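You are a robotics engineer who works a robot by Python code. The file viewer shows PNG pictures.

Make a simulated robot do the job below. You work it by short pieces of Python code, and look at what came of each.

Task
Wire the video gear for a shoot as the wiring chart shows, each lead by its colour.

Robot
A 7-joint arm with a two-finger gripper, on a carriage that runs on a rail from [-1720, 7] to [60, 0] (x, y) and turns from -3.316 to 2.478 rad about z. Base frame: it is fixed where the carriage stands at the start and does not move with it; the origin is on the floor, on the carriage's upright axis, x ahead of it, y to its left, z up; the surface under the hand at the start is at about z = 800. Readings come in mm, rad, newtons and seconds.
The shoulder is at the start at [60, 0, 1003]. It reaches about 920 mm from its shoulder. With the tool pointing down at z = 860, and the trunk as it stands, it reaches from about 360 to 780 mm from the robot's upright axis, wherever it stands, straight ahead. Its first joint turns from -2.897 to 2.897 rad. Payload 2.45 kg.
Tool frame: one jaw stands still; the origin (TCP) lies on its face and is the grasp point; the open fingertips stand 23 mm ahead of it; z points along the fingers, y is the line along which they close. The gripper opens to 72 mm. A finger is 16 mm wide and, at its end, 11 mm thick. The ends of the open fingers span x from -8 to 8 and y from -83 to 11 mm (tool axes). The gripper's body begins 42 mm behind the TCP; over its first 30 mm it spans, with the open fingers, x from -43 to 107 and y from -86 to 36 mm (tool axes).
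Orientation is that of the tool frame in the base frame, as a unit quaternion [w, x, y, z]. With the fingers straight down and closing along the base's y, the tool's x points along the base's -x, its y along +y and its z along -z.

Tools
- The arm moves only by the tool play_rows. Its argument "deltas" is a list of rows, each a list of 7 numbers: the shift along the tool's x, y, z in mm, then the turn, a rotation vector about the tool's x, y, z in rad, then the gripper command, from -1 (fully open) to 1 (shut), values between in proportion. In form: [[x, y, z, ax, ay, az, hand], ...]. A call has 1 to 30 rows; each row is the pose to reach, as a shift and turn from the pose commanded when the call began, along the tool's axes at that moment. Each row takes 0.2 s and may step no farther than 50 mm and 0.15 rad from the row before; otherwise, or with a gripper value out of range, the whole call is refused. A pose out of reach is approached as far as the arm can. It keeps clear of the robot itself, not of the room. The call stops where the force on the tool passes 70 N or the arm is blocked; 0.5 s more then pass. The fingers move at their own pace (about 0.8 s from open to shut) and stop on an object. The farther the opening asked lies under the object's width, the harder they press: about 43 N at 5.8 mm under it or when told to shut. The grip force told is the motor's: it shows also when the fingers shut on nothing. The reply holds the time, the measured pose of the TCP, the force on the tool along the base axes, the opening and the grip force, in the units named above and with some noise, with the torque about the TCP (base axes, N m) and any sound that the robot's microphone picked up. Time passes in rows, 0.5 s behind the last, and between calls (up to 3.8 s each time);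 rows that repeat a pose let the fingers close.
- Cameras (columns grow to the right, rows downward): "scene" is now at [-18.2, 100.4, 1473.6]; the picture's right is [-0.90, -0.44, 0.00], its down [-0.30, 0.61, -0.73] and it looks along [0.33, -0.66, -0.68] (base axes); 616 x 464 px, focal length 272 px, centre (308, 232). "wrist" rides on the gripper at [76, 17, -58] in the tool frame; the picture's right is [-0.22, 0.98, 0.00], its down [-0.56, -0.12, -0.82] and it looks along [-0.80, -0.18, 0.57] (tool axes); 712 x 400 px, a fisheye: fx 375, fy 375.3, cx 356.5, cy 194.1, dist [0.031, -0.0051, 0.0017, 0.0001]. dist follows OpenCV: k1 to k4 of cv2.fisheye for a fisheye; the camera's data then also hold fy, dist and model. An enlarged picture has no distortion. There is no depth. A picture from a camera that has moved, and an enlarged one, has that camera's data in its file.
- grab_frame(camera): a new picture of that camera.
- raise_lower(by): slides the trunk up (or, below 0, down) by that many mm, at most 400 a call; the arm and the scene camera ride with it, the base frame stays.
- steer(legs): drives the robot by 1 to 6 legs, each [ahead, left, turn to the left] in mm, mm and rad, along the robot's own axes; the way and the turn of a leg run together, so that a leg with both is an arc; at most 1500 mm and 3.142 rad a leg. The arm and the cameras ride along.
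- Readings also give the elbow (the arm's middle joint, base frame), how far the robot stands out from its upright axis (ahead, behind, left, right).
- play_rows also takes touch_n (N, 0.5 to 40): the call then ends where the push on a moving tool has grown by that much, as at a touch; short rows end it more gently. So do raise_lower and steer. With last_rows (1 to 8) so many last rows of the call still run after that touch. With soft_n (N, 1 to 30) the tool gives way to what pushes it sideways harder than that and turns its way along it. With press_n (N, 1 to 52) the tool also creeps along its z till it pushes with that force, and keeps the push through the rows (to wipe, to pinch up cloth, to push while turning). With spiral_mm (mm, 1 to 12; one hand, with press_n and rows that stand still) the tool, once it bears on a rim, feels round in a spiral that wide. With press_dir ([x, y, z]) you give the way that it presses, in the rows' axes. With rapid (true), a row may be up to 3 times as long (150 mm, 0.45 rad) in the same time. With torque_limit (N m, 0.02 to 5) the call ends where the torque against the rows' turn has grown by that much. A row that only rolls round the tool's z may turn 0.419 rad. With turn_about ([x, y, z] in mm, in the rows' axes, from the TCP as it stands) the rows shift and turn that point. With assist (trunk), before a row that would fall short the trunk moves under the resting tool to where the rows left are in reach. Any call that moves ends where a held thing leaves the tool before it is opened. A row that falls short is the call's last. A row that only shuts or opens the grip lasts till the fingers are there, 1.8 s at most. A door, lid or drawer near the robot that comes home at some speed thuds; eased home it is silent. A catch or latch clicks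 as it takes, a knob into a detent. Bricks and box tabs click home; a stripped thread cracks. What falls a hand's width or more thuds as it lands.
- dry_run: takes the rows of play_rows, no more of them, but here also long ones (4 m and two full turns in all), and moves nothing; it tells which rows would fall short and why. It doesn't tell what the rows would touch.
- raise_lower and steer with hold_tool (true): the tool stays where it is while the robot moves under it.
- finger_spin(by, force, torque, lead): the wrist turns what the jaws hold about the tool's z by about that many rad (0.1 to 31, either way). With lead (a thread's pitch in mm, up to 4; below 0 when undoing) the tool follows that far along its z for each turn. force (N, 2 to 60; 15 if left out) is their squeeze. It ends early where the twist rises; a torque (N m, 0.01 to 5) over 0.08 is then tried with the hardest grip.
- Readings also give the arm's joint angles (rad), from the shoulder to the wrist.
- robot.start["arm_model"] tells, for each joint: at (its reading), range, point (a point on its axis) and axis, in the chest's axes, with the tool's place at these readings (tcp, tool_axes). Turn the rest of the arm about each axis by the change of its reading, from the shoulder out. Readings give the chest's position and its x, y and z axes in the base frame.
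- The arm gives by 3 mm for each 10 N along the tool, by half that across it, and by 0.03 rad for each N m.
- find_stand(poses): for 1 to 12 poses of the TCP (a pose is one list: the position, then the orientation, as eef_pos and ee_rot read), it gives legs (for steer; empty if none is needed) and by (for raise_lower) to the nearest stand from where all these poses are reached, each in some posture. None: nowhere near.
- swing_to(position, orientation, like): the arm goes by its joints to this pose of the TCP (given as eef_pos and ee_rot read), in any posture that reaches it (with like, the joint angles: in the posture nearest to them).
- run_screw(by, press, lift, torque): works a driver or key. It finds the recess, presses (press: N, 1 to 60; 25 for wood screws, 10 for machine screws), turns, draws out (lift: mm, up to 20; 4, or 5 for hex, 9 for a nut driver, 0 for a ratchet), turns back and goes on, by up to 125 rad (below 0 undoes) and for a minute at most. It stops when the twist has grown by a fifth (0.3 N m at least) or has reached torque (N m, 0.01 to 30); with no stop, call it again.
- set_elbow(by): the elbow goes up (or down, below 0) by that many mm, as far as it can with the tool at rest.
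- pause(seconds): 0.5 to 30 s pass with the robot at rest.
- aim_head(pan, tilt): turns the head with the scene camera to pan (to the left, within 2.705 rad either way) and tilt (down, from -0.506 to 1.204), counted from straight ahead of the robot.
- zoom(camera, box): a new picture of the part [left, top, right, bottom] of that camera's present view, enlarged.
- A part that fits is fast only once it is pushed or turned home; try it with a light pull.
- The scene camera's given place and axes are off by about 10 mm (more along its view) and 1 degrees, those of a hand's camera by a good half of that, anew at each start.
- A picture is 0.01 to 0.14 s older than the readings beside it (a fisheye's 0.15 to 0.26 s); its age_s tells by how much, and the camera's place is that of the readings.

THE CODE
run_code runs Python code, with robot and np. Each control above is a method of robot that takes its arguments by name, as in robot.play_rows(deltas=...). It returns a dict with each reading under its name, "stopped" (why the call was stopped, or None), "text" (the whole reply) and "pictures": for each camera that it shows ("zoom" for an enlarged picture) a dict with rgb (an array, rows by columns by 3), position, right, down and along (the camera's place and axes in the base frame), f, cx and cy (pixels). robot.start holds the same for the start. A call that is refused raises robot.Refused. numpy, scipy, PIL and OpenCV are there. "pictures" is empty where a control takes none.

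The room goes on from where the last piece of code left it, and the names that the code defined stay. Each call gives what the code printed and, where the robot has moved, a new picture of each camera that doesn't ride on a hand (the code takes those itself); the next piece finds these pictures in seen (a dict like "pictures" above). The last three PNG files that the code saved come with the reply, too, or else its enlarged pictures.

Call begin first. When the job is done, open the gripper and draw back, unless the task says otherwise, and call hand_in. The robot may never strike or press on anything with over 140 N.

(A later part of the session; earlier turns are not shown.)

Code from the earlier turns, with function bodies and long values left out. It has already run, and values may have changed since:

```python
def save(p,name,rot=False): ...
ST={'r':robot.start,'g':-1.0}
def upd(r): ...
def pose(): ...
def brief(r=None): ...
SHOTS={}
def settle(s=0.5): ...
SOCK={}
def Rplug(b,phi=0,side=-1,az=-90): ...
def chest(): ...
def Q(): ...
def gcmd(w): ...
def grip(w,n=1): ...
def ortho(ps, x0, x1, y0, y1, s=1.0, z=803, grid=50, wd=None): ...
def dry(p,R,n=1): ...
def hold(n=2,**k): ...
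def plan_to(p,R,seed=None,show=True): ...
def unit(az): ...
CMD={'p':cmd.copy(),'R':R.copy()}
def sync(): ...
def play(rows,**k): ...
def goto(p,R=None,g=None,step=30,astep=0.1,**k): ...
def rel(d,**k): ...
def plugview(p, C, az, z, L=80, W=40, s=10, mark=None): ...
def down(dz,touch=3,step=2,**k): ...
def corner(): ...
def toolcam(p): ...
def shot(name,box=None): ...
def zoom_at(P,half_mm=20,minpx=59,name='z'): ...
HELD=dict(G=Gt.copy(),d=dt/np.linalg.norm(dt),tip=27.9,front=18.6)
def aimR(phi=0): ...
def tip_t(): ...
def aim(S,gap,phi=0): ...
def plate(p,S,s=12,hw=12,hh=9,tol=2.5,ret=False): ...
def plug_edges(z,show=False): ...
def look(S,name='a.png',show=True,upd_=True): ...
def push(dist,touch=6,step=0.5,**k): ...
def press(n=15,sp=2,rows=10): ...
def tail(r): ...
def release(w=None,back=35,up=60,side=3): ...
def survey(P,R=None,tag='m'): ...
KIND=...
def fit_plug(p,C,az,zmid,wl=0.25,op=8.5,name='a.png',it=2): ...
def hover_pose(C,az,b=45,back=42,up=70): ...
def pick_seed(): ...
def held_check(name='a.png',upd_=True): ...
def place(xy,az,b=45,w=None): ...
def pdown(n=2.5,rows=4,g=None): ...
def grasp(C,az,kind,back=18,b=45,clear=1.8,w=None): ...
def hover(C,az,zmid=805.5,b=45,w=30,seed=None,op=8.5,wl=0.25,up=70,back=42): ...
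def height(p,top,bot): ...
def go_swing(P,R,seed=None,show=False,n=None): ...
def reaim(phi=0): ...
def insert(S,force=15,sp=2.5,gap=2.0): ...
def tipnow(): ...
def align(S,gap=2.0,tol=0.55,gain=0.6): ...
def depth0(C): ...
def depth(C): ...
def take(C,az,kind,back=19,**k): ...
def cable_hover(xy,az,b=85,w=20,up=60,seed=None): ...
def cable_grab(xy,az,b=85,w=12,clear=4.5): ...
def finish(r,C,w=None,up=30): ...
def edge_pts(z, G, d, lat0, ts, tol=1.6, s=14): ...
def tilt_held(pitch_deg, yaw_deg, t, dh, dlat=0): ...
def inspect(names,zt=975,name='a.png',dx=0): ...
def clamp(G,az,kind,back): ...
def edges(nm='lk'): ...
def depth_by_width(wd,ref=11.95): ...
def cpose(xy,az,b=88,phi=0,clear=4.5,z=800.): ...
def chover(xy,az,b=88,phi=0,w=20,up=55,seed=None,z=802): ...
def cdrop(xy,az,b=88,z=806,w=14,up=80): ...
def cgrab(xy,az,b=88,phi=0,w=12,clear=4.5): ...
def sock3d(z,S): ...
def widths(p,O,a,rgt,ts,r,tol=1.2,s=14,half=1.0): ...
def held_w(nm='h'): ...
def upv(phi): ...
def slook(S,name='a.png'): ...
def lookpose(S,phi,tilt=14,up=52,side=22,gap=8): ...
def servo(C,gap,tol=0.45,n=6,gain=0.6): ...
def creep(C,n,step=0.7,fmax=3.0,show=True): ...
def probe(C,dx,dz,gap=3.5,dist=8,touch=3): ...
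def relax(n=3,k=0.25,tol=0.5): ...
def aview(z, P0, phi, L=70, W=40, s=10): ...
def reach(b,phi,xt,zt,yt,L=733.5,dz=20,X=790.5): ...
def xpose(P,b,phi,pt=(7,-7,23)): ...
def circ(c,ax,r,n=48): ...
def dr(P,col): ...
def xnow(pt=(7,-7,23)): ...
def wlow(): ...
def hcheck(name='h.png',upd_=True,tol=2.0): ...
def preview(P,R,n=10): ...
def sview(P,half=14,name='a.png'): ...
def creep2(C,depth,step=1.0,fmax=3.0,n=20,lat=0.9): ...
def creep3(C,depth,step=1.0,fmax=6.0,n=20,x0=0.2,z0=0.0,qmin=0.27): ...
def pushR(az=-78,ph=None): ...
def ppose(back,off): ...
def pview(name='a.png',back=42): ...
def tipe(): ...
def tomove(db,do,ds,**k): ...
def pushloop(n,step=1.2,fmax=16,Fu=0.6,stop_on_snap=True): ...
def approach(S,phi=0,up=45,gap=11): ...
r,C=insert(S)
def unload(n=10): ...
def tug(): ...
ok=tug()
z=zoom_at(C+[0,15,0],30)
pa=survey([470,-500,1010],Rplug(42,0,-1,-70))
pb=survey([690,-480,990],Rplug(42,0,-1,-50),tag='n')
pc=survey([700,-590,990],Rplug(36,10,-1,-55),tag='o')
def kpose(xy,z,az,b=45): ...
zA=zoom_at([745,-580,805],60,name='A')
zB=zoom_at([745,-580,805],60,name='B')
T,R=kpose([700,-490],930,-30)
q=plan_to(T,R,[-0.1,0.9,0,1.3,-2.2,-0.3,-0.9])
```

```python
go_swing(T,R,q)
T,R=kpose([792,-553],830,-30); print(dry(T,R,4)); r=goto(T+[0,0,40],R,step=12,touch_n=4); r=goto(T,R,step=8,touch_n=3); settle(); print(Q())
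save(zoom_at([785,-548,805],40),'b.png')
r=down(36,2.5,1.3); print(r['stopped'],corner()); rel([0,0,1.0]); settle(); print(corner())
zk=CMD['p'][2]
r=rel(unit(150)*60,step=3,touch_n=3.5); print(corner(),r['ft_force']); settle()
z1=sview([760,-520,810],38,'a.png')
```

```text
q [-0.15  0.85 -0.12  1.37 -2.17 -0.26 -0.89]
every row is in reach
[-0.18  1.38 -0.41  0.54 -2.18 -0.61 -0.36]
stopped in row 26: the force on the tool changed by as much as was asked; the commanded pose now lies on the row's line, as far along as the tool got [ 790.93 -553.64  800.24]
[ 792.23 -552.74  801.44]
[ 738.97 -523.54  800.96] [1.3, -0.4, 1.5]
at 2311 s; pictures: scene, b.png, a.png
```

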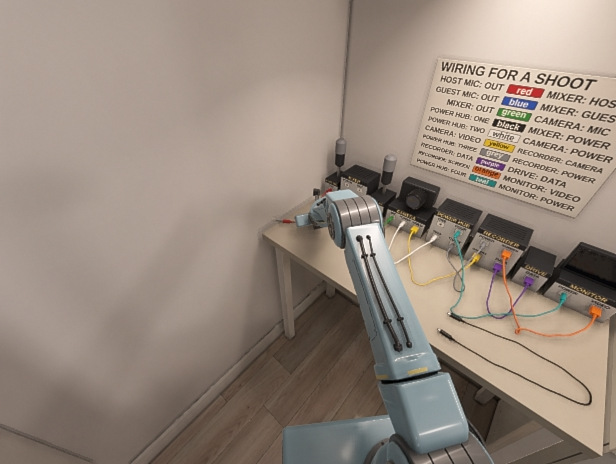

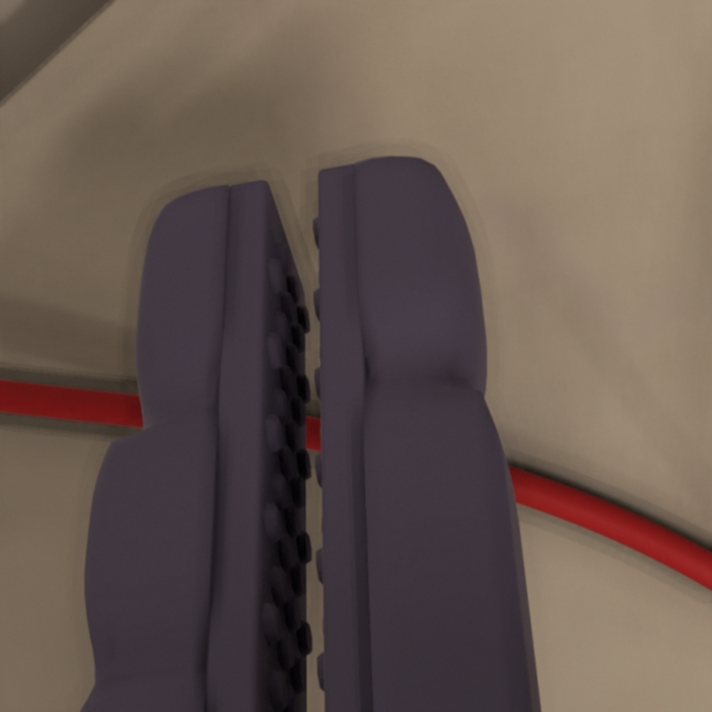

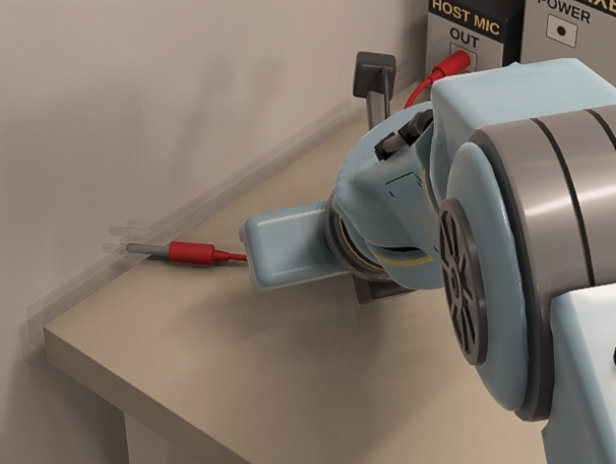

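```python
r=rel(unit(152)*55,step=3,touch_n=3.5); print(corner(),r['ft_force']); settle()
z1=sview([740,-500,810],38,'a.png'); save(shot('w'),'b.png')
```

```text
[ 691.37 -499.14  800.16] [0.4, -0.7, 2.1]
at 2316 s; pictures: scene, a.png, b.png
```

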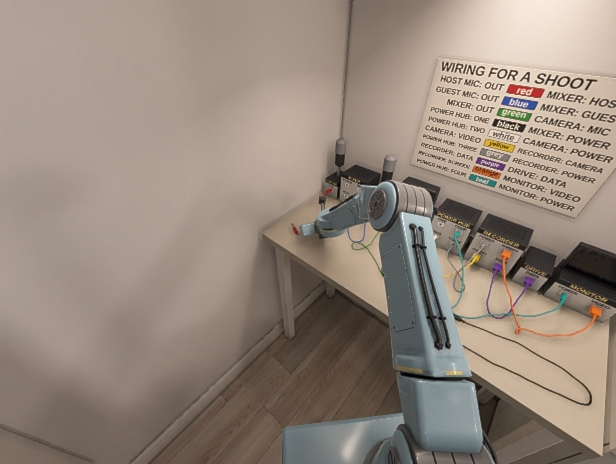

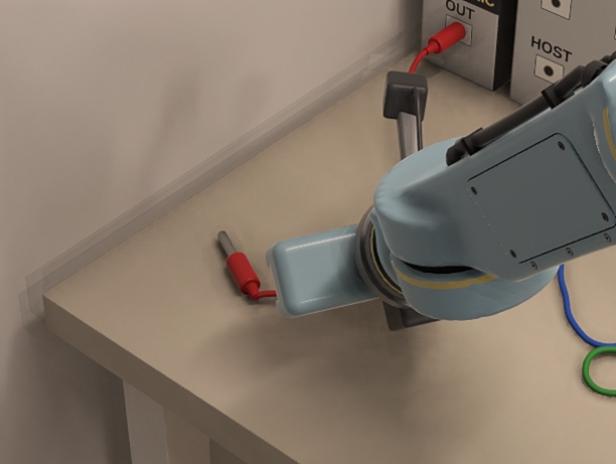

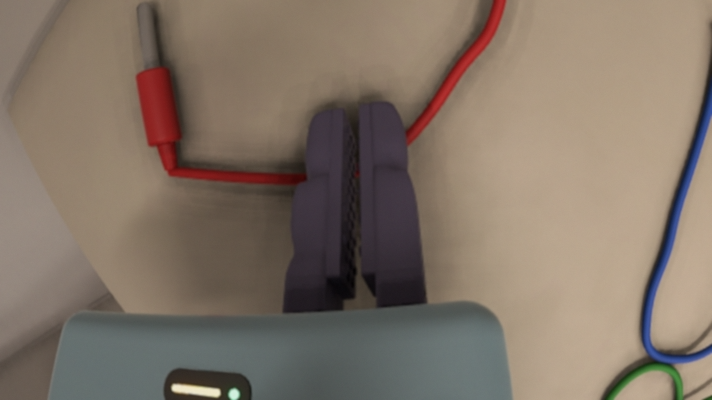

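```python
rel([0,0,0.8]); r=rel(unit(160)*25,step=3,touch_n=3.5); settle()
r=rel(unit(-30)*3+[0,0,6],step=1.5); r=rel([0,0,35],step=4); r=rel([0,0,50],step=15)
pb=survey([670,-470,960],Rplug(42,0,-1,-35),tag='n')
save(ortho(pb,540,860,-700,-330,2.6),'a.png')
```

```text
at 2326 s; pictures: scene, a.png
```

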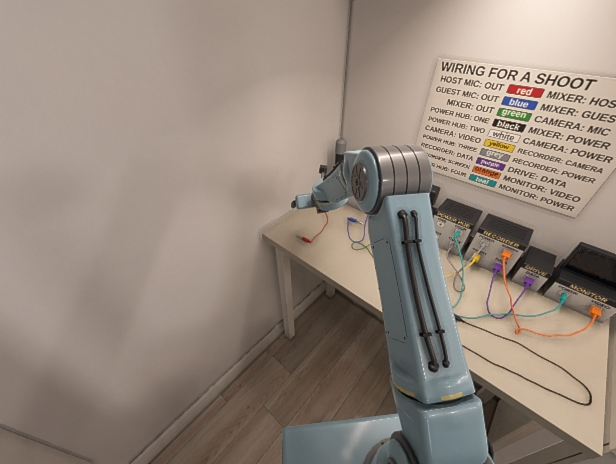

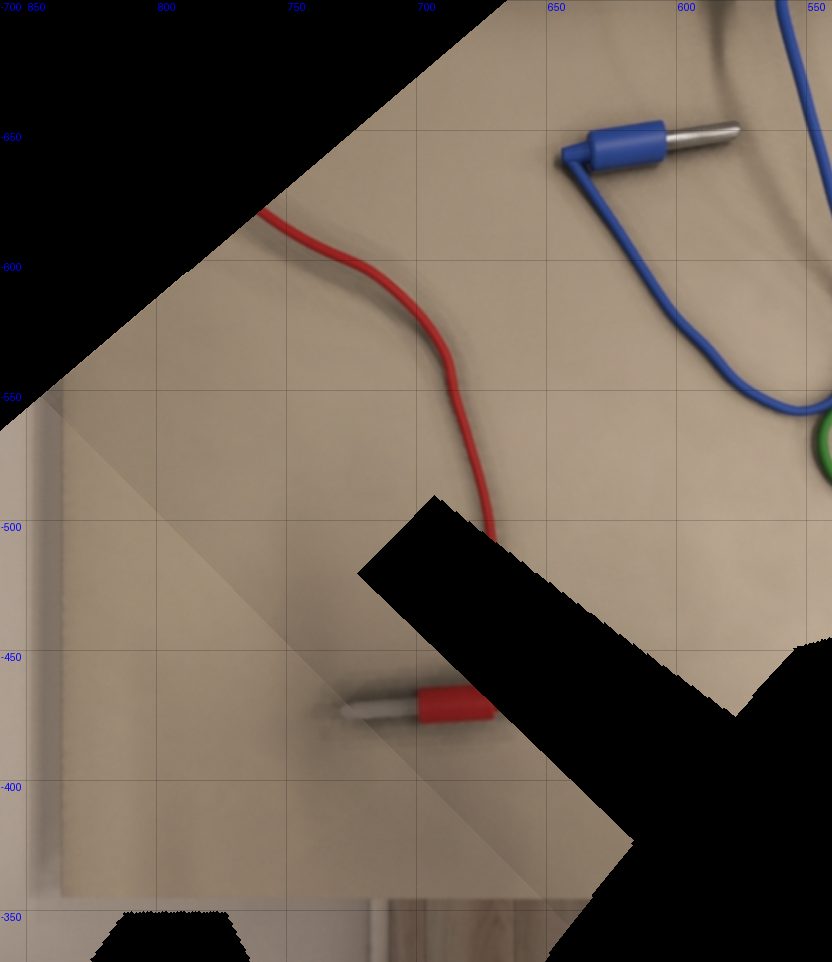

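```python
upd(robot.raise_lower(by=-55,hold_tool=True)); settle(); sync(); print(chest()[0],Q())
def hover2(C,az,b=45,w=26,zmid=806.7,op=10,up=70,back=42,wl=0.25):
    P,R=hover_pose(C,az,b,up=up,back=back); grip(w); print(dry(P+[0,0,30],R,6)[:200])
    r=goto(P+[0,0,30],R,step=15,astep=0.07,touch_n=5)
    if r['stopped']: raise Exception('stopped')
    goto(P,R); settle(); print(Q())
    z=zoom_at([C[0],C[1],806],40); return fit_plug(z,C,az,zmid,op=op,wl=wl)
C,az=hover2([683,-429],3,b=38,back=50)
```

```text
[ 57.4  -0.2 952.6] [-0.25  0.71 -0.24  1.49 -2.06 -0.22 -0.9 ]
every row is in reach
[ 0.46  0.85  0.61  1.65 -2.02 -0.35 -1.81]
plug centre [ 684.3  -430.94  806.7 ] az 3.8 width 13.6 length 30.5
at 2333 s; pictures: scene, a.png
```

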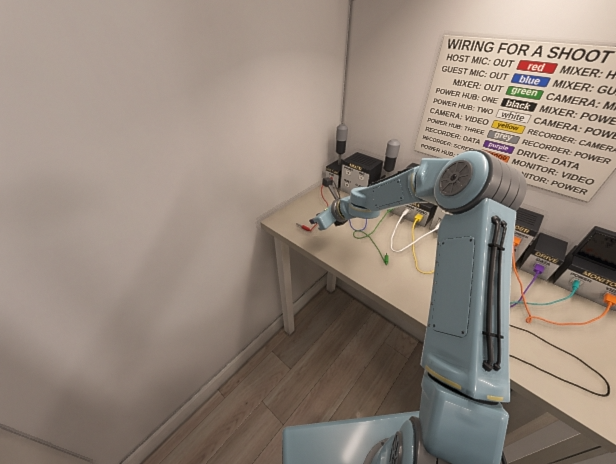

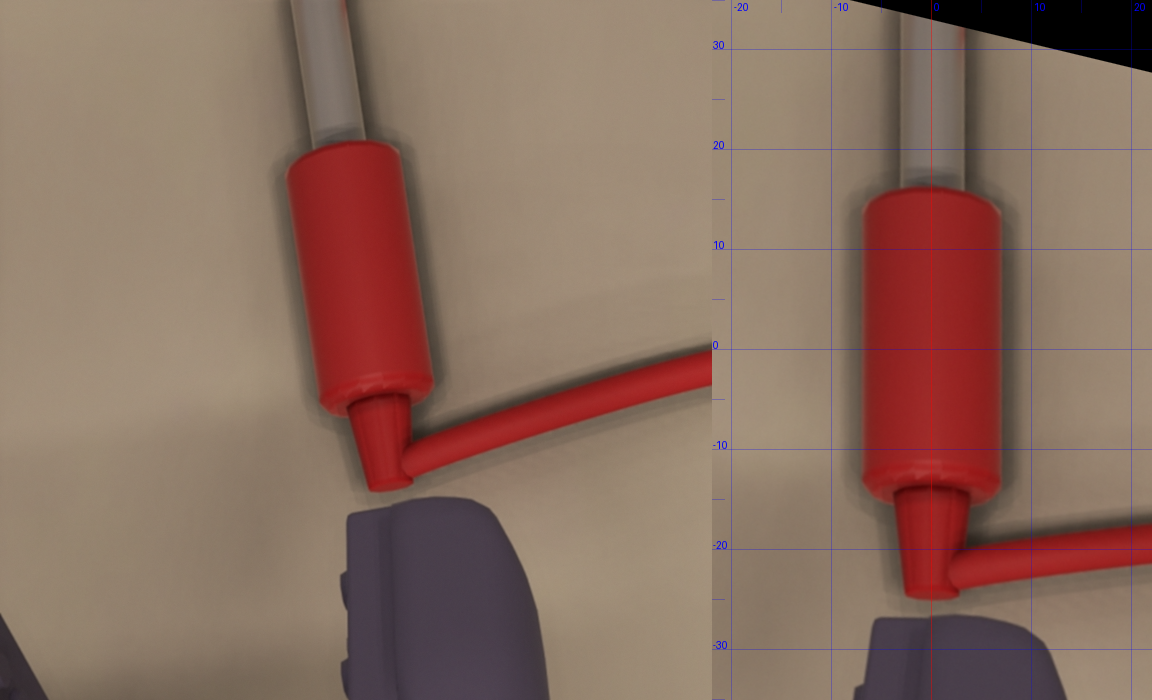

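```python
KIND['jack'].update(tip=29.6)
ok=grasp(C,az,'jack',back=22,b=38)
if ok:
    HELD['r']=7.0; r=rel([0,0,12],step=4,touch_n=5); r=rel([0,-10,50],step=10,touch_n=5); W=hcheck('h.png'); print(HELD)
```

```text
err at 15 up [ 0.24 -1.47  0.24]
stopped in row 15: the force on the tool changed by as much as was asked; the commanded pose now lies on the row's line, as far along as the tool got corner [ 678.51 -439.49  799.66] aim [ 678.23 -439.96  800.  ] F [-0.1, -0.3, -0.3]
pressed [ 678.5  -439.44  799.66] [0.2, 0.0, 2.5] [0.25, 0.1, 2.33]
t 2342.2 pos [664.8, -440.0, 820.0] q [-0.016, 0.897, 0.032, 0.441] F [1.0, 0.9, 3.2] M [-0.01, -0.08, 0.02] w 12.0 42.3 stop None
corner [ 678.09 -439.04  799.62]
held [-2.44 -6.5  17.29] [0.61 0.   0.79]
STOP stopped in row 5: the held thing left the tool; the commanded pose is now the measured one
widths [13.28 14.24] lat -1.39 yaw 0.00 front -2.91 w 0.0
{'G': array([-2.44, -7.89, 17.29]), 'd': array([0.61, 0.  , 0.79]), 'front': np.float64(18.691745944454066), 'tip': np.float64(48.291745944454064), 'r': 7.0, 'kind': 'jack'}
at 2346 s; pictures: scene, h.png
```

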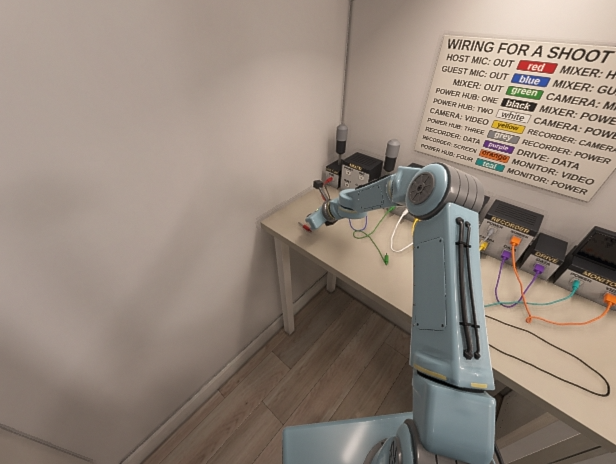

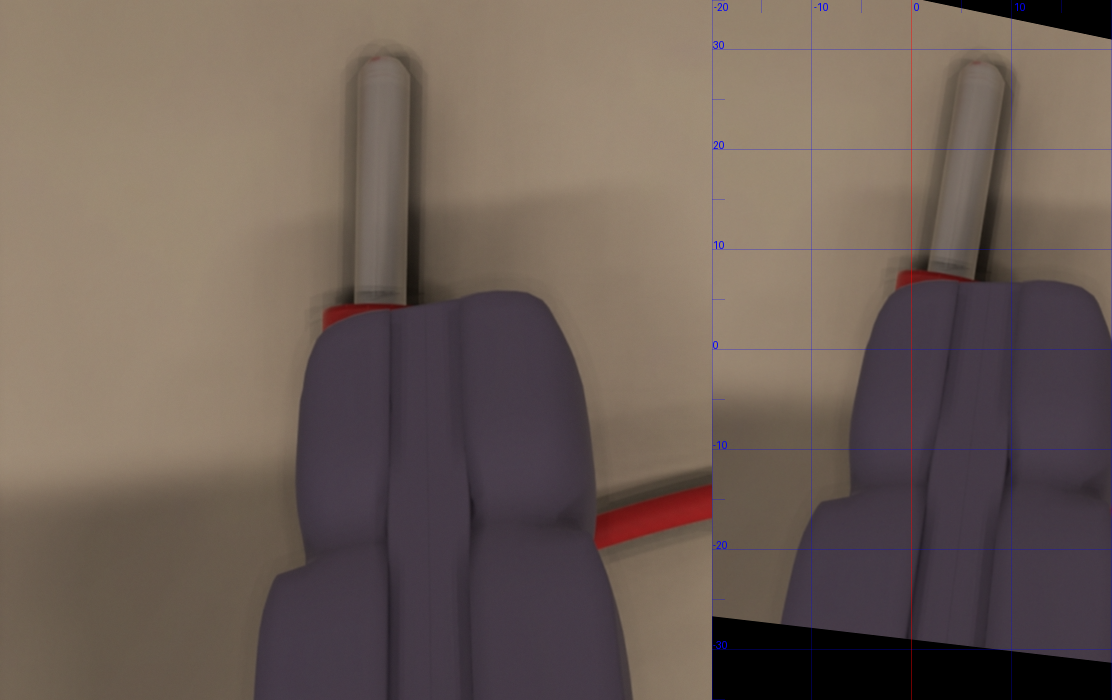

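```python
print(pose()[0],corner()); rel([0,0,25]); 
C,az=hover2([685,-433],-4,b=38,back=50)
```

```text
[ 665.4 -446.9  859.8] [ 678.66 -445.99  839.39]
every row is in reach
[ 0.5   0.85  0.7   1.7  -1.89 -0.15 -1.97]
plug centre [ 682.62 -433.31  806.7 ] az -4.9 width 13.8 length 30.4
at 2351 s; pictures: scene, a.png
```

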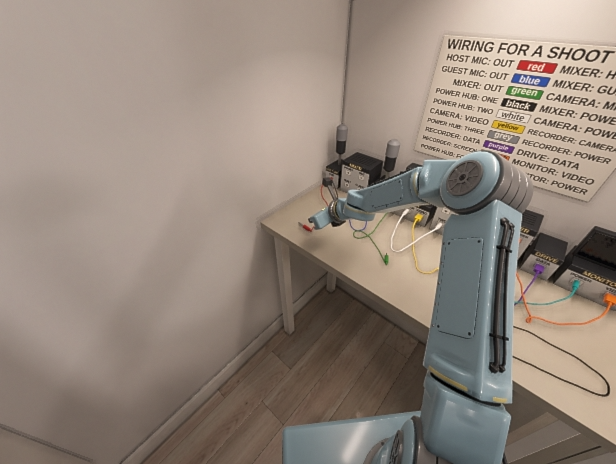

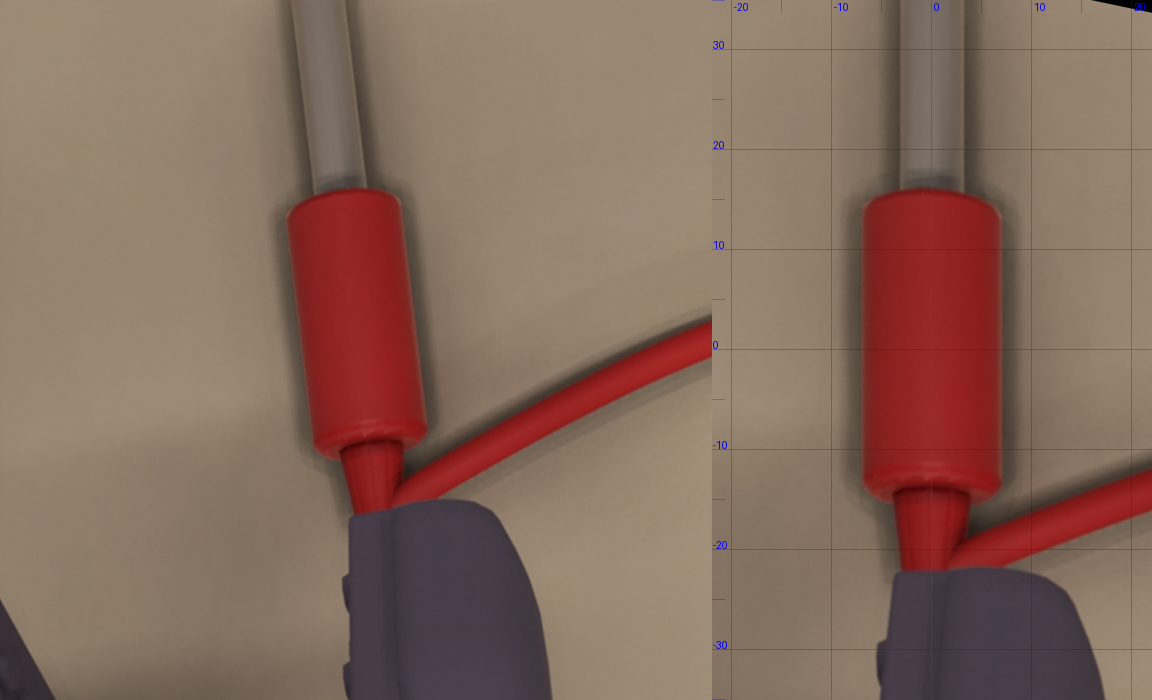

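```python
def lift_watch(n=5,dz=4):
    for i in range(n):
        r=rel([0,0,dz],step=2); r2=hold(2); print('w',r2['gripper_width'],r['stopped'],end=' | ')
    print()
ok=grasp(C,az,'jack',back=19,b=40,clear=1.5)
if ok:
    HELD['r']=7.0; lift_watch(); r=rel([0,0,35],step=6); W=hcheck('h.png'); print(HELD)
```

```text
err at 15 up [ 1.42  0.48 -0.81]
stopped in row 15: the force on the tool changed by as much as was asked; the commanded pose now lies on the row's line, as far along as the tool got corner [ 678.07 -441.11  799.95] aim [ 677.91 -441.24  800.  ] F [0.0, 0.2, 0.8]
pressed [ 678.11 -440.96  799.98] [0.4, -0.4, 2.2] [0.2, 0.14, 2.46]
t 2360.2 pos [665.6, -439.9, 820.8] q [0.018, 0.904, -0.038, 0.425] F [1.8, -0.1, 2.7] M [0.02, -0.05, 0.02] w 11.8 37.9 stop None
corner [ 678.16 -440.96  799.97]
held [-2.62 -6.4  17.11] [0.64 0.   0.77]
w 11.8 None | w 11.8 None | w 11.8 None | w 11.8 None | w 11.8 None | 
widths [13.87] lat 0.09 yaw 0.00 front 0.59 w 11.8
{'G': array([-2.62, -6.31, 17.11]), 'd': array([0.64, 0.  , 0.77]), 'front': np.float64(19.185961699035918), 'tip': np.float64(48.78596169903592), 'r': 7.0, 'kind': 'jack'}
at 2369 s; pictures: scene, h.png
```

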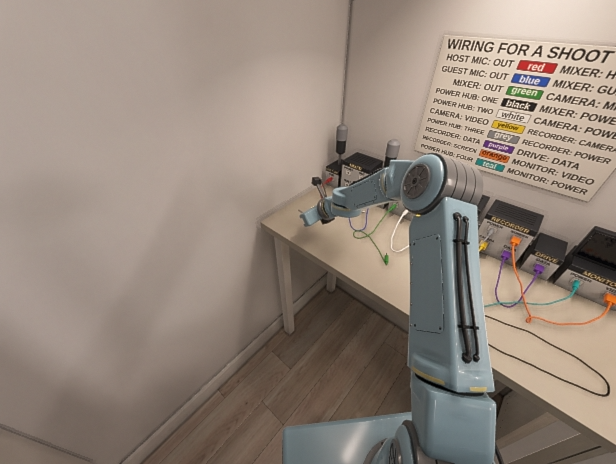

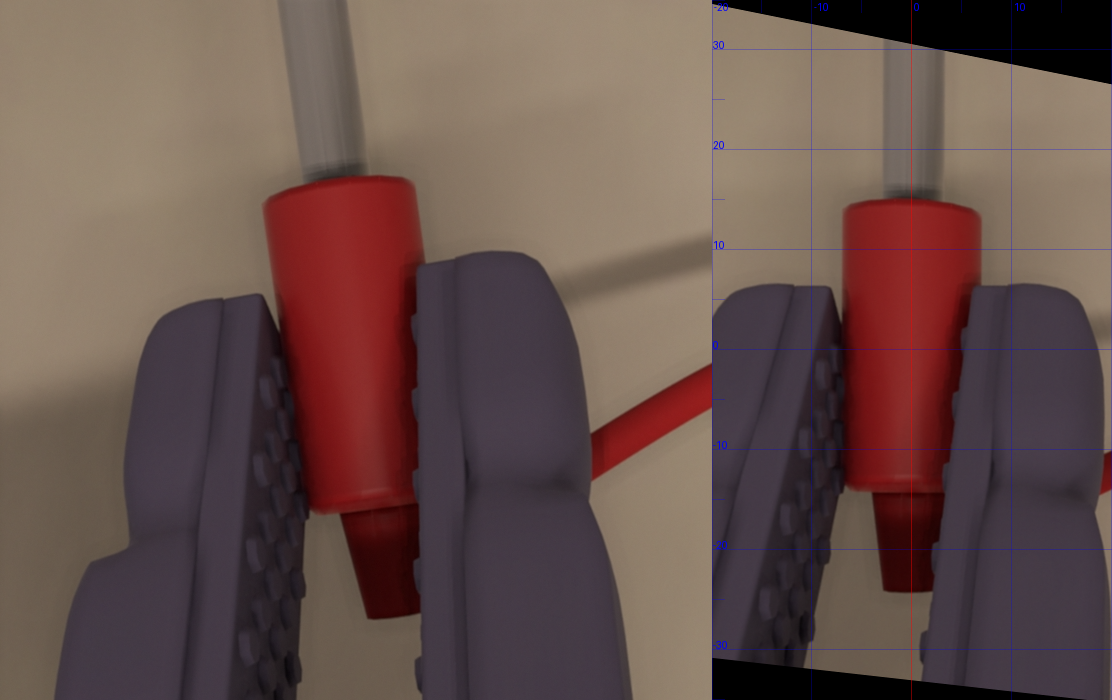

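```python
def tipcheck(nm='h',upd_=True):
    p=toolcam(SHOTS[nm]); O=HELD['G']+HELD['front']*HELD['d']
    Wb=widths(p,O,HELD['d'],np.array([0,1.,0]),[-6,-4,-2.5],7.0); Wt=widths(p,O,HELD['d'],np.array([0,1.,0]),[5,8,11,14],3.1,tol=0.8)
    print('body',Wb[:,1],Wb[:,2],'tip',Wt[:,1],Wt[:,2])
    yaw=np.degrees((np.median(Wt[2:,2])-Wb[:,2].mean())/16.7); print('yaw %.2f'%yaw)
    if upd_ and abs(yaw)<2.5: tilt_held(0,yaw,HELD['front']-4,0,Wb[:,2].mean())
tipcheck(); tilt_held(0,0,0,-2.2); W=hcheck(None); 
phi=58; S=SOCK['mix_host']+[1.8,-1.8,0]
r=goto([690,-480,970],Rplug(40,10,-1,-25),step=12,astep=0.06,touch_n=4)
P,Rl=lookpose(S,phi,tilt=8,up=60,side=-14,gap=30); print(dry(P+[0,0,30],Rl,6)[:200])
r=goto(P+[0,20,60],Rl,step=10,astep=0.05,touch_n=4); print(Q(),ST['r']['gripper_width'])
z1=sview([730,-600,850],45,'a.png'); save(shot('w'),'b.png')
```

```text
body [13.88 13.87 13.87] [-0.01 -0.    0.01] tip [6.07 6.1  6.1  6.08] [0.13 0.15 0.17 0.18]
yaw 0.61
widths [14.15] lat -0.41 yaw 0.00 front 0.92 w 11.8
every row is in reach
[ 0.41  1.15  0.97  1.28 -2.76  1.05 -0.49] 11.8
at 2381 s; pictures: scene, a.png, b.png
```

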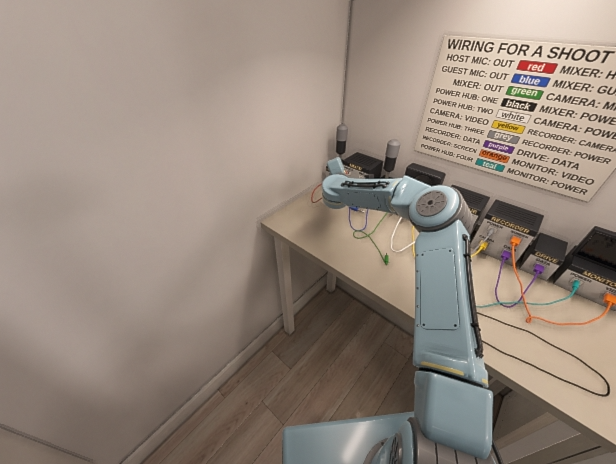

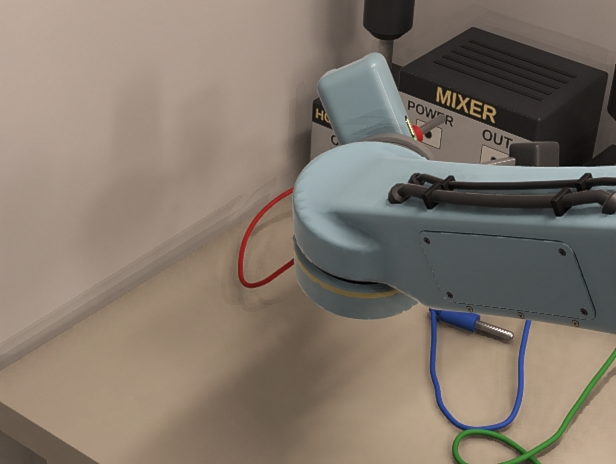

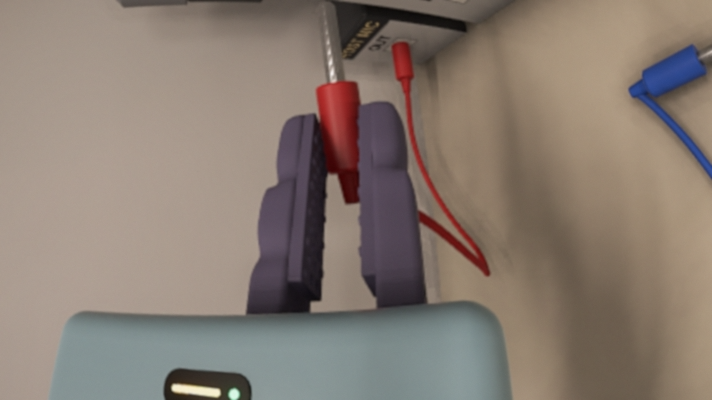

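```python
Hs=[]
for k in [dict(tilt=8,up=48,side=-16,gap=6),dict(tilt=4,up=52,side=-14,gap=4)]:
    P,Rl=lookpose(S,phi,**k); r=goto(P+[0,8,0],Rl,step=7,astep=0.04,touch_n=4); r=goto(P,Rl,step=3,touch_n=4); print(Q(),'%.0f'%wlow(),shot('p')['position'])
    Hs.append(slook(S))
print(np.array(Hs)); P,R=aim(S,-38,phi); print(dry(P,R,6))
```

```text
[ 0.32  1.26  0.76  1.07 -2.74  0.86 -0.32] 876 [ 575.32 -638.98  917.43]
socket-S [ 0.8  -0.65 -0.96] [23.85 17.85  0.39] Q 0.3945261724286792
[ 0.37  1.24  0.79  1.12 -2.72  0.77 -0.3 ] 886 [ 566.32 -650.1   921.19]
socket-S [ 1.34 -1.18 -0.91] [23.82 17.85  0.36] Q 0.35639911584602735
[[ 713.49 -718.65  839.14]
 [ 714.03 -719.18  839.19]]
every row is in reach
at 2388 s; pictures: scene, a.png
```

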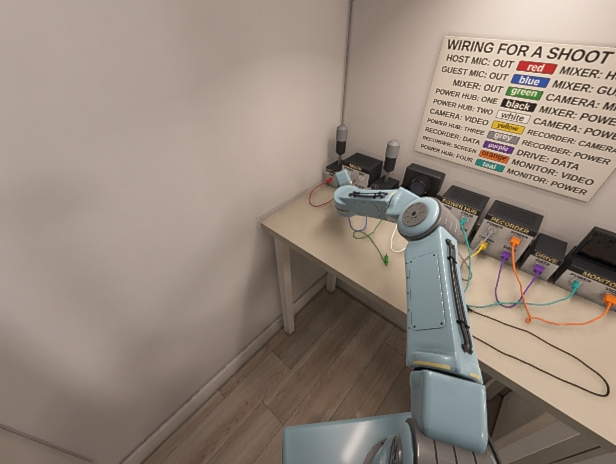

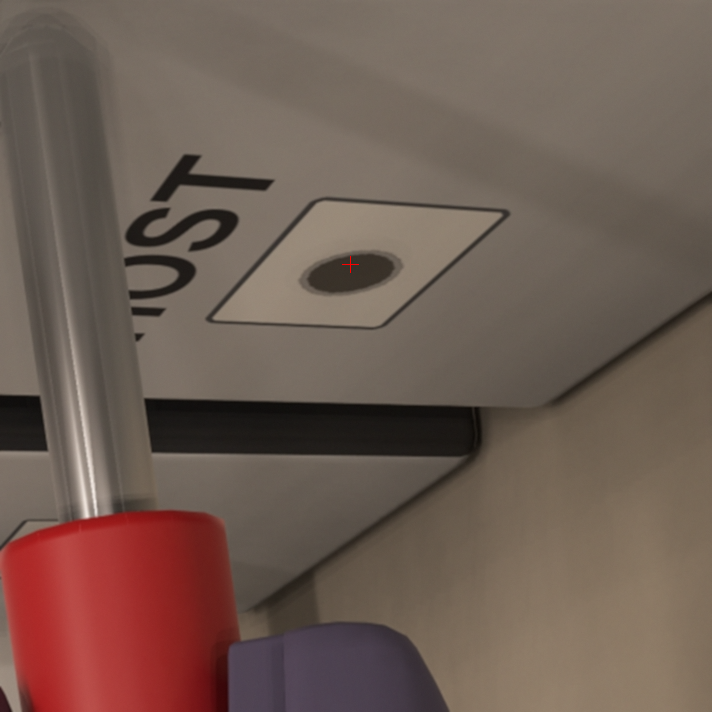

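```python
SM=np.array([712.4,-718.2,840.0])
P,R=aim(SM,14,phi); r=goto(P+upv(phi)*15,R,step=6,astep=0.03,touch_n=4); r=goto(P,R,step=4,touch_n=4); W=hcheck(None); tipcheck(upd_=False)
P,R=aim(SM,6,phi); r=goto(P,R,step=2,touch_n=4); e=servo(SM,3.0); print(Q(),'%.0f'%wlow())
z=zoom_at(SM+[0,15,0],26); save(z,'b.png')
e,f=creep3(SM,6,1.3,2.5,8,x0=0,z0=0); z=zoom_at(SM+[0,15,0],26); save(z,'a.png')
```

```text
widths [14.13] lat -0.07 yaw 0.00 front 0.77 w 11.8
body [14.13 14.14 14.14] [ 0.01 -0.   -0.02] tip [6.1  6.4  5.71 6.3 ] [ 0.1   0.02  0.31 -0.01]
yaw 0.52
   e [-0.18  4.73 -0.98]
   e [1.05 4.01 0.24]
   e [-0.8   2.79  0.09]
   e [-0.8   2.83  0.09]
   e [-0.07  3.07 -0.48]
   e [-0.08  3.07 -0.42]
[ 0.3   1.34  0.79  0.93 -2.65  0.63 -0.34] 856
e [-0.08  2.91 -0.27] F [-0.09  0.08 -0.11] [ 0.78  0.93 -2.65  0.63 -0.34]  
e [ 0.86  1.73 -0.4 ] F [-0.35 -0.08 -0.1 ] [ 0.78  0.92 -2.64  0.63 -0.34]  
e [-0.18  0.19  0.06] F [0.2  0.04 0.21] [ 0.78  0.92 -2.64  0.62 -0.34]  
e [ 0.22 -1.76 -0.03] F [-0.02 -0.2   0.24] [ 0.78  0.91 -2.63  0.61 -0.35]  
e [ 0.66 -3.03  0.55] F [ 0.14 -0.33 -0.62] [ 0.78  0.9  -2.62  0.61 -0.36]  
e [ 1.54 -5.27 -0.28] F [ 1.53  0.32 -0.5 ] [ 0.78  0.89 -2.62  0.6  -0.36]  
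e [ 1.96 -5.76 -0.78] F [ 1.73  1.08 -1.  ] [ 0.78  0.89 -2.62  0.59 -0.36]  
e [ 0.55 -5.75 -0.16] F [ 3.37  1.46 -0.61] [ 0.78  0.89 -2.62  0.59 -0.36]
at 2412 s; pictures: scene, b.png, a.png
```

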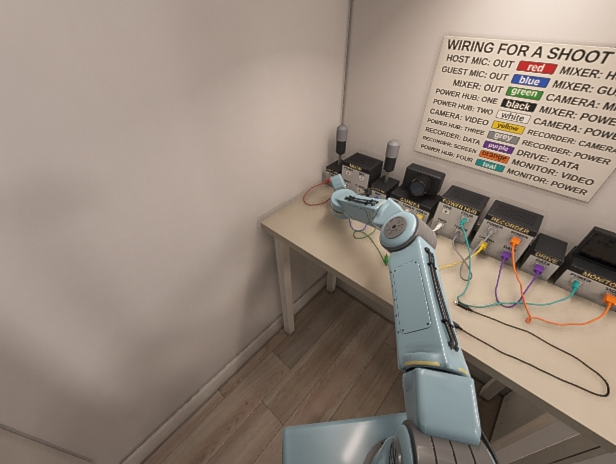

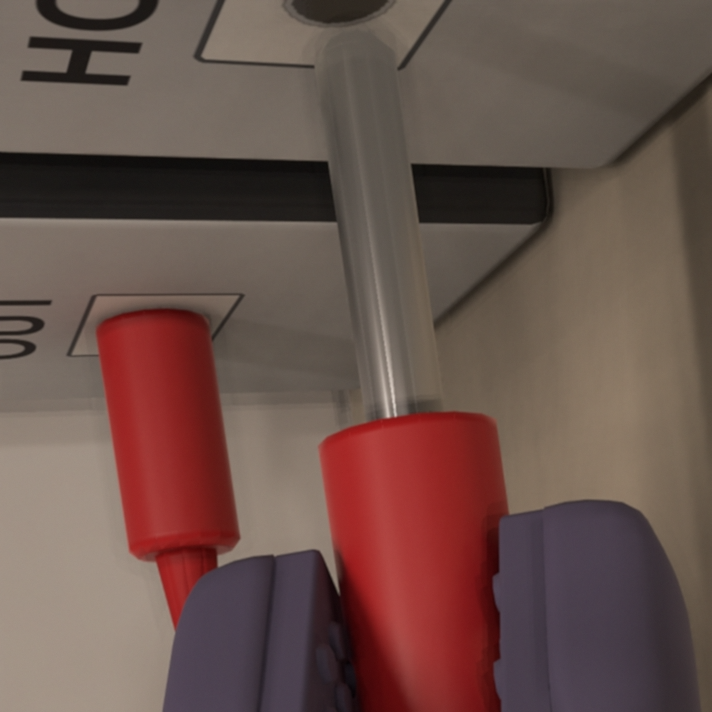

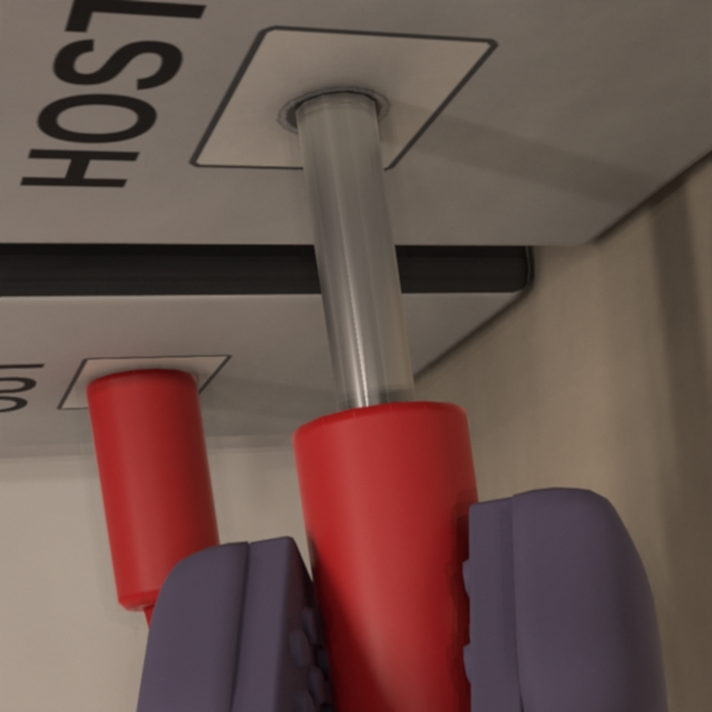

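```python
def drive_home(C,n=40,step=1.6,fmax=17,fend=13.5,show=True):
    r=hold(4); f=np.array(r['mean force']); snap=False
    for i in range(n):
        cx=np.clip(0.35*f[0],-1.3,1.3) if abs(f[0])>0.6 else 0; cz=np.clip(0.3*f[2],-1,1) if abs(f[2])>0.6 else 0
        st=step if max(abs(f[0]),abs(f[2]))<2.5 else 0.3
        if snap: st=min(st,1.0)
        r1=rel([cx,-st,cz],step=0.9); r=hold(3); f=np.array(r['mean force']); sn='snap' in r['text']+r1['text']; snap|=sn; e=depth0(C)
        if show: print('%.1f'%e[1],f,'snap' if sn else '','SHORT' if 'short' in r1['text'] else '',end=' | ')
        if f[1]>fmax or (snap and f[1]>fend) or 'short' in r1['text'] or r['stopped'] or r1['stopped']: break
    print('\nsnap',snap,Q()); return snap
sn=drive_home(SM); z=zoom_at(SM+[0,15,0],26,name='in'); save(z,'a.png')
```

```text
-7.5 [ 1.73  0.98 -1.78]   | -8.7 [-0.31 -0.05 -1.01]   | -10.0 [-0.52  1.31 -0.83]   | -11.4 [-0.37  2.66  0.25]   | -11.8 [-0.73  3.46  1.32]   | -11.8 [0.03 4.23 0.12]   | -13.7 [0.52 3.02 0.56]   | -17.6 [1.3  2.34 0.74]   | -18.1 [0.48 3.82 0.53]   | -18.2 [-2.14  6.63  0.45]   | -19.4 [-3.    8.68 -0.83]   | -19.4 [-0.81  8.73  0.58]   | -19.4 [-0.39  8.98  0.51]   | -18.9 [-1.53 11.91  0.42]   | -22.1 [ 0.81 10.11  0.54]   | -23.1 [ 0.37  9.8  -0.07]   | -26.5 [0.73 9.73 0.41]   | -27.1 [0.67 9.76 0.07]   | -29.4 [-0.28  9.76  0.42] snap  | -29.5 [-3.11 13.59  2.  ]   | 
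snap True [ 0.26  1.41  0.76  0.71 -2.46  0.47 -0.47]
at 2439 s; pictures: scene, a.png
```

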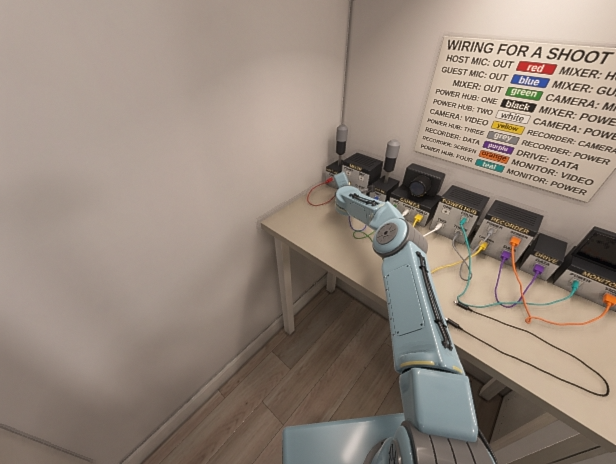

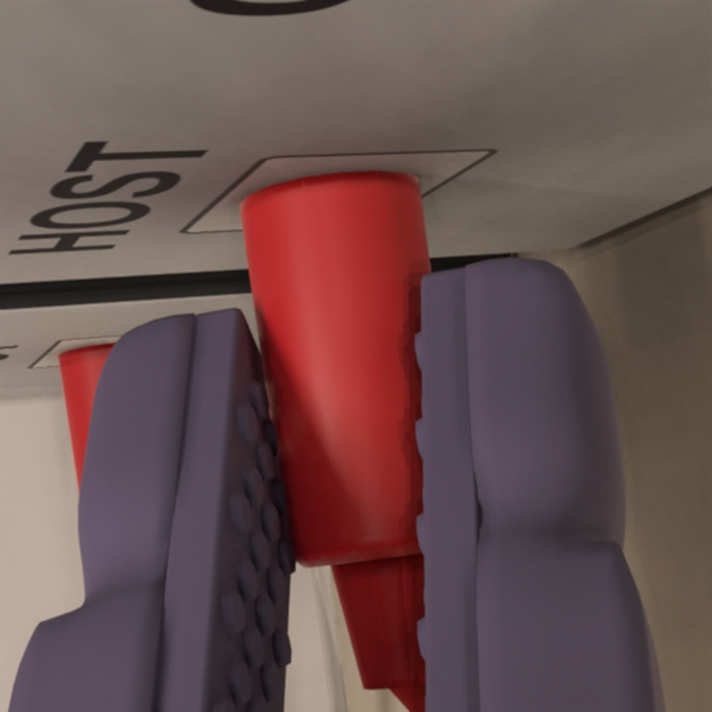

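```python
def release2(phi,w=22,side=3,back=35):
    R=CMD['R']; g=gcmd(w); play([[0,0,0,0,0,0,g]]); play([[0,side/2,0,0,0,0,g],[0,side,0,0,0,0,g]])
    d=-R[:,2]*0.7+upv(phi)*0.4; d/=np.linalg.norm(d)
    r=goto(CMD['p']+d*back,step=3,touch_n=5); brief(r); return r
unload(); ok=tug(); print(ok); release2(phi); settle(); z=zoom_at(SM+[0,15,0],30); save(z,'b.png')
r=rel([-10,45,70],step=10,touch_n=4)
pa=survey([640,-540,980],Rplug(40,10,-1,-60)); print(Q())
pb=survey([560,-520,980],Rplug(40,0,-1,-70),tag='n')
save(ortho(pa+pb,350,860,-740,-380,2.2),'a.png')
```

```text
unloaded [-0.57 -1.08  0.11]
pull -5.8 N, gave -0.64 mm
True
t 2452.3 pos [671.9, -667.5, 858.1] q [0.047, -0.418, 0.701, -0.576] F [0.1, 0.6, 0.0] M [0.03, -0.04, 0.01] w 22.1 0.1 stop None
[ 0.29  0.79  0.58  1.39 -1.58  0.55 -1.78]
at 2461 s; pictures: scene, b.png, a.png
```

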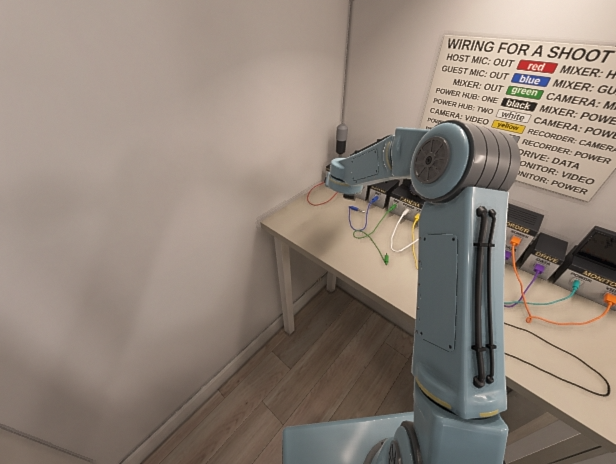

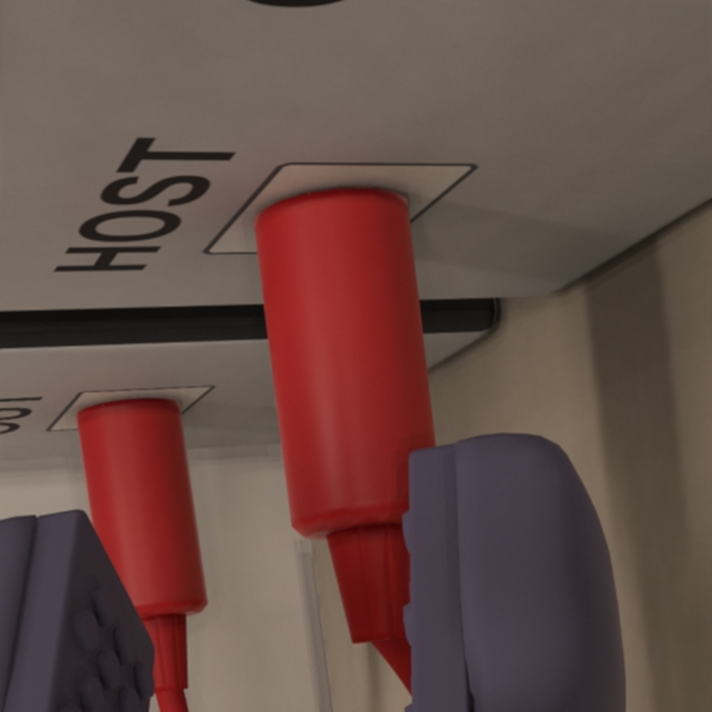

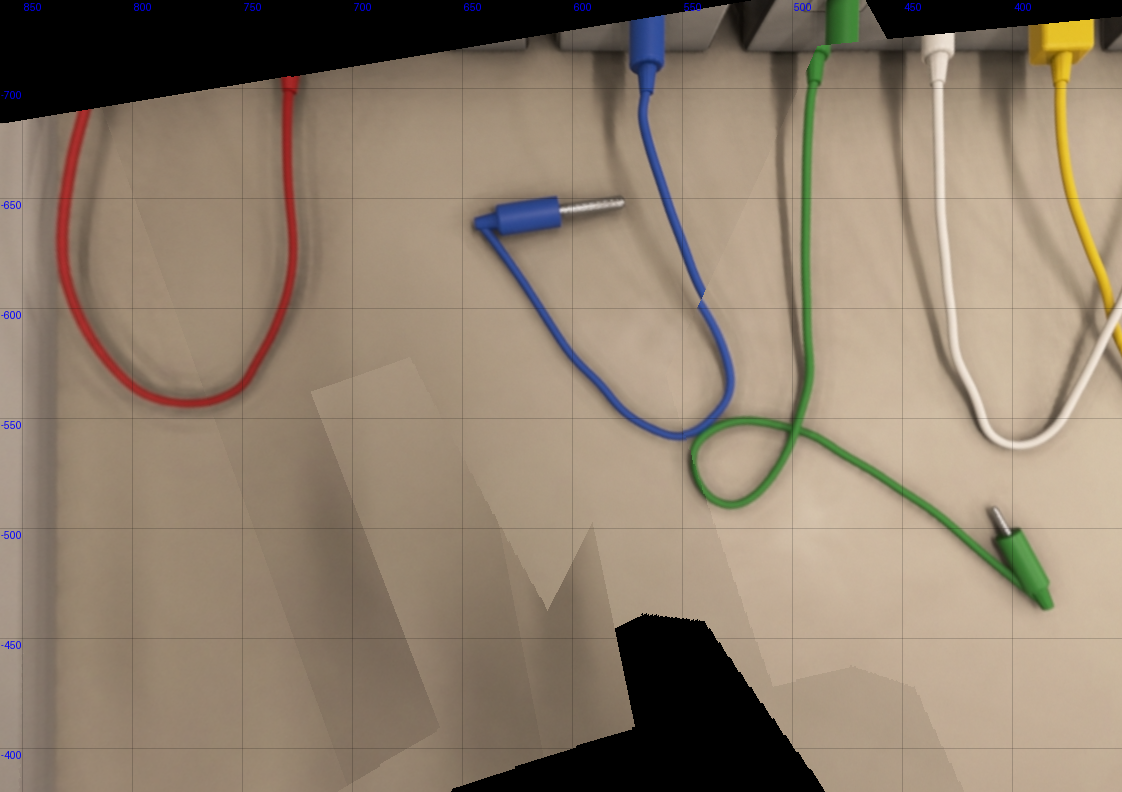

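```python
def chover2(xy,az,b=75,phi=0,w=16,up=55,z=802):
    T,R=cpose(xy,az,b,phi); grip(w); print(dry(T+[0,0,up+40],R,6)[:200])
    r=goto(T+[0,0,up+40],R,step=15,astep=0.07,touch_n=5)
    if r['stopped']: raise Exception('stopped')
    goto(T+[0,0,up],R); settle(); print(Q())
    zz=zoom_at([xy[0],xy[1],z],40); save(np.hstack([zz['rgb'][:700],plugview(zz,xy,az,z,L=70,W=44)]),'a.png'); return R
chover2([611,-594],-56,74)
```

```text
would fall short: row 6 (row 6: joint 7 at its end (1 is at the shoulder); short by 6.0 mm and 0.035 rad; another posture of the arm reaches the last pose; with assist the robot looks for a place from
[ 0.33  1.17  0.82  0.81 -1.27  1.33 -3.  ]
at 2468 s; pictures: scene, a.png
```

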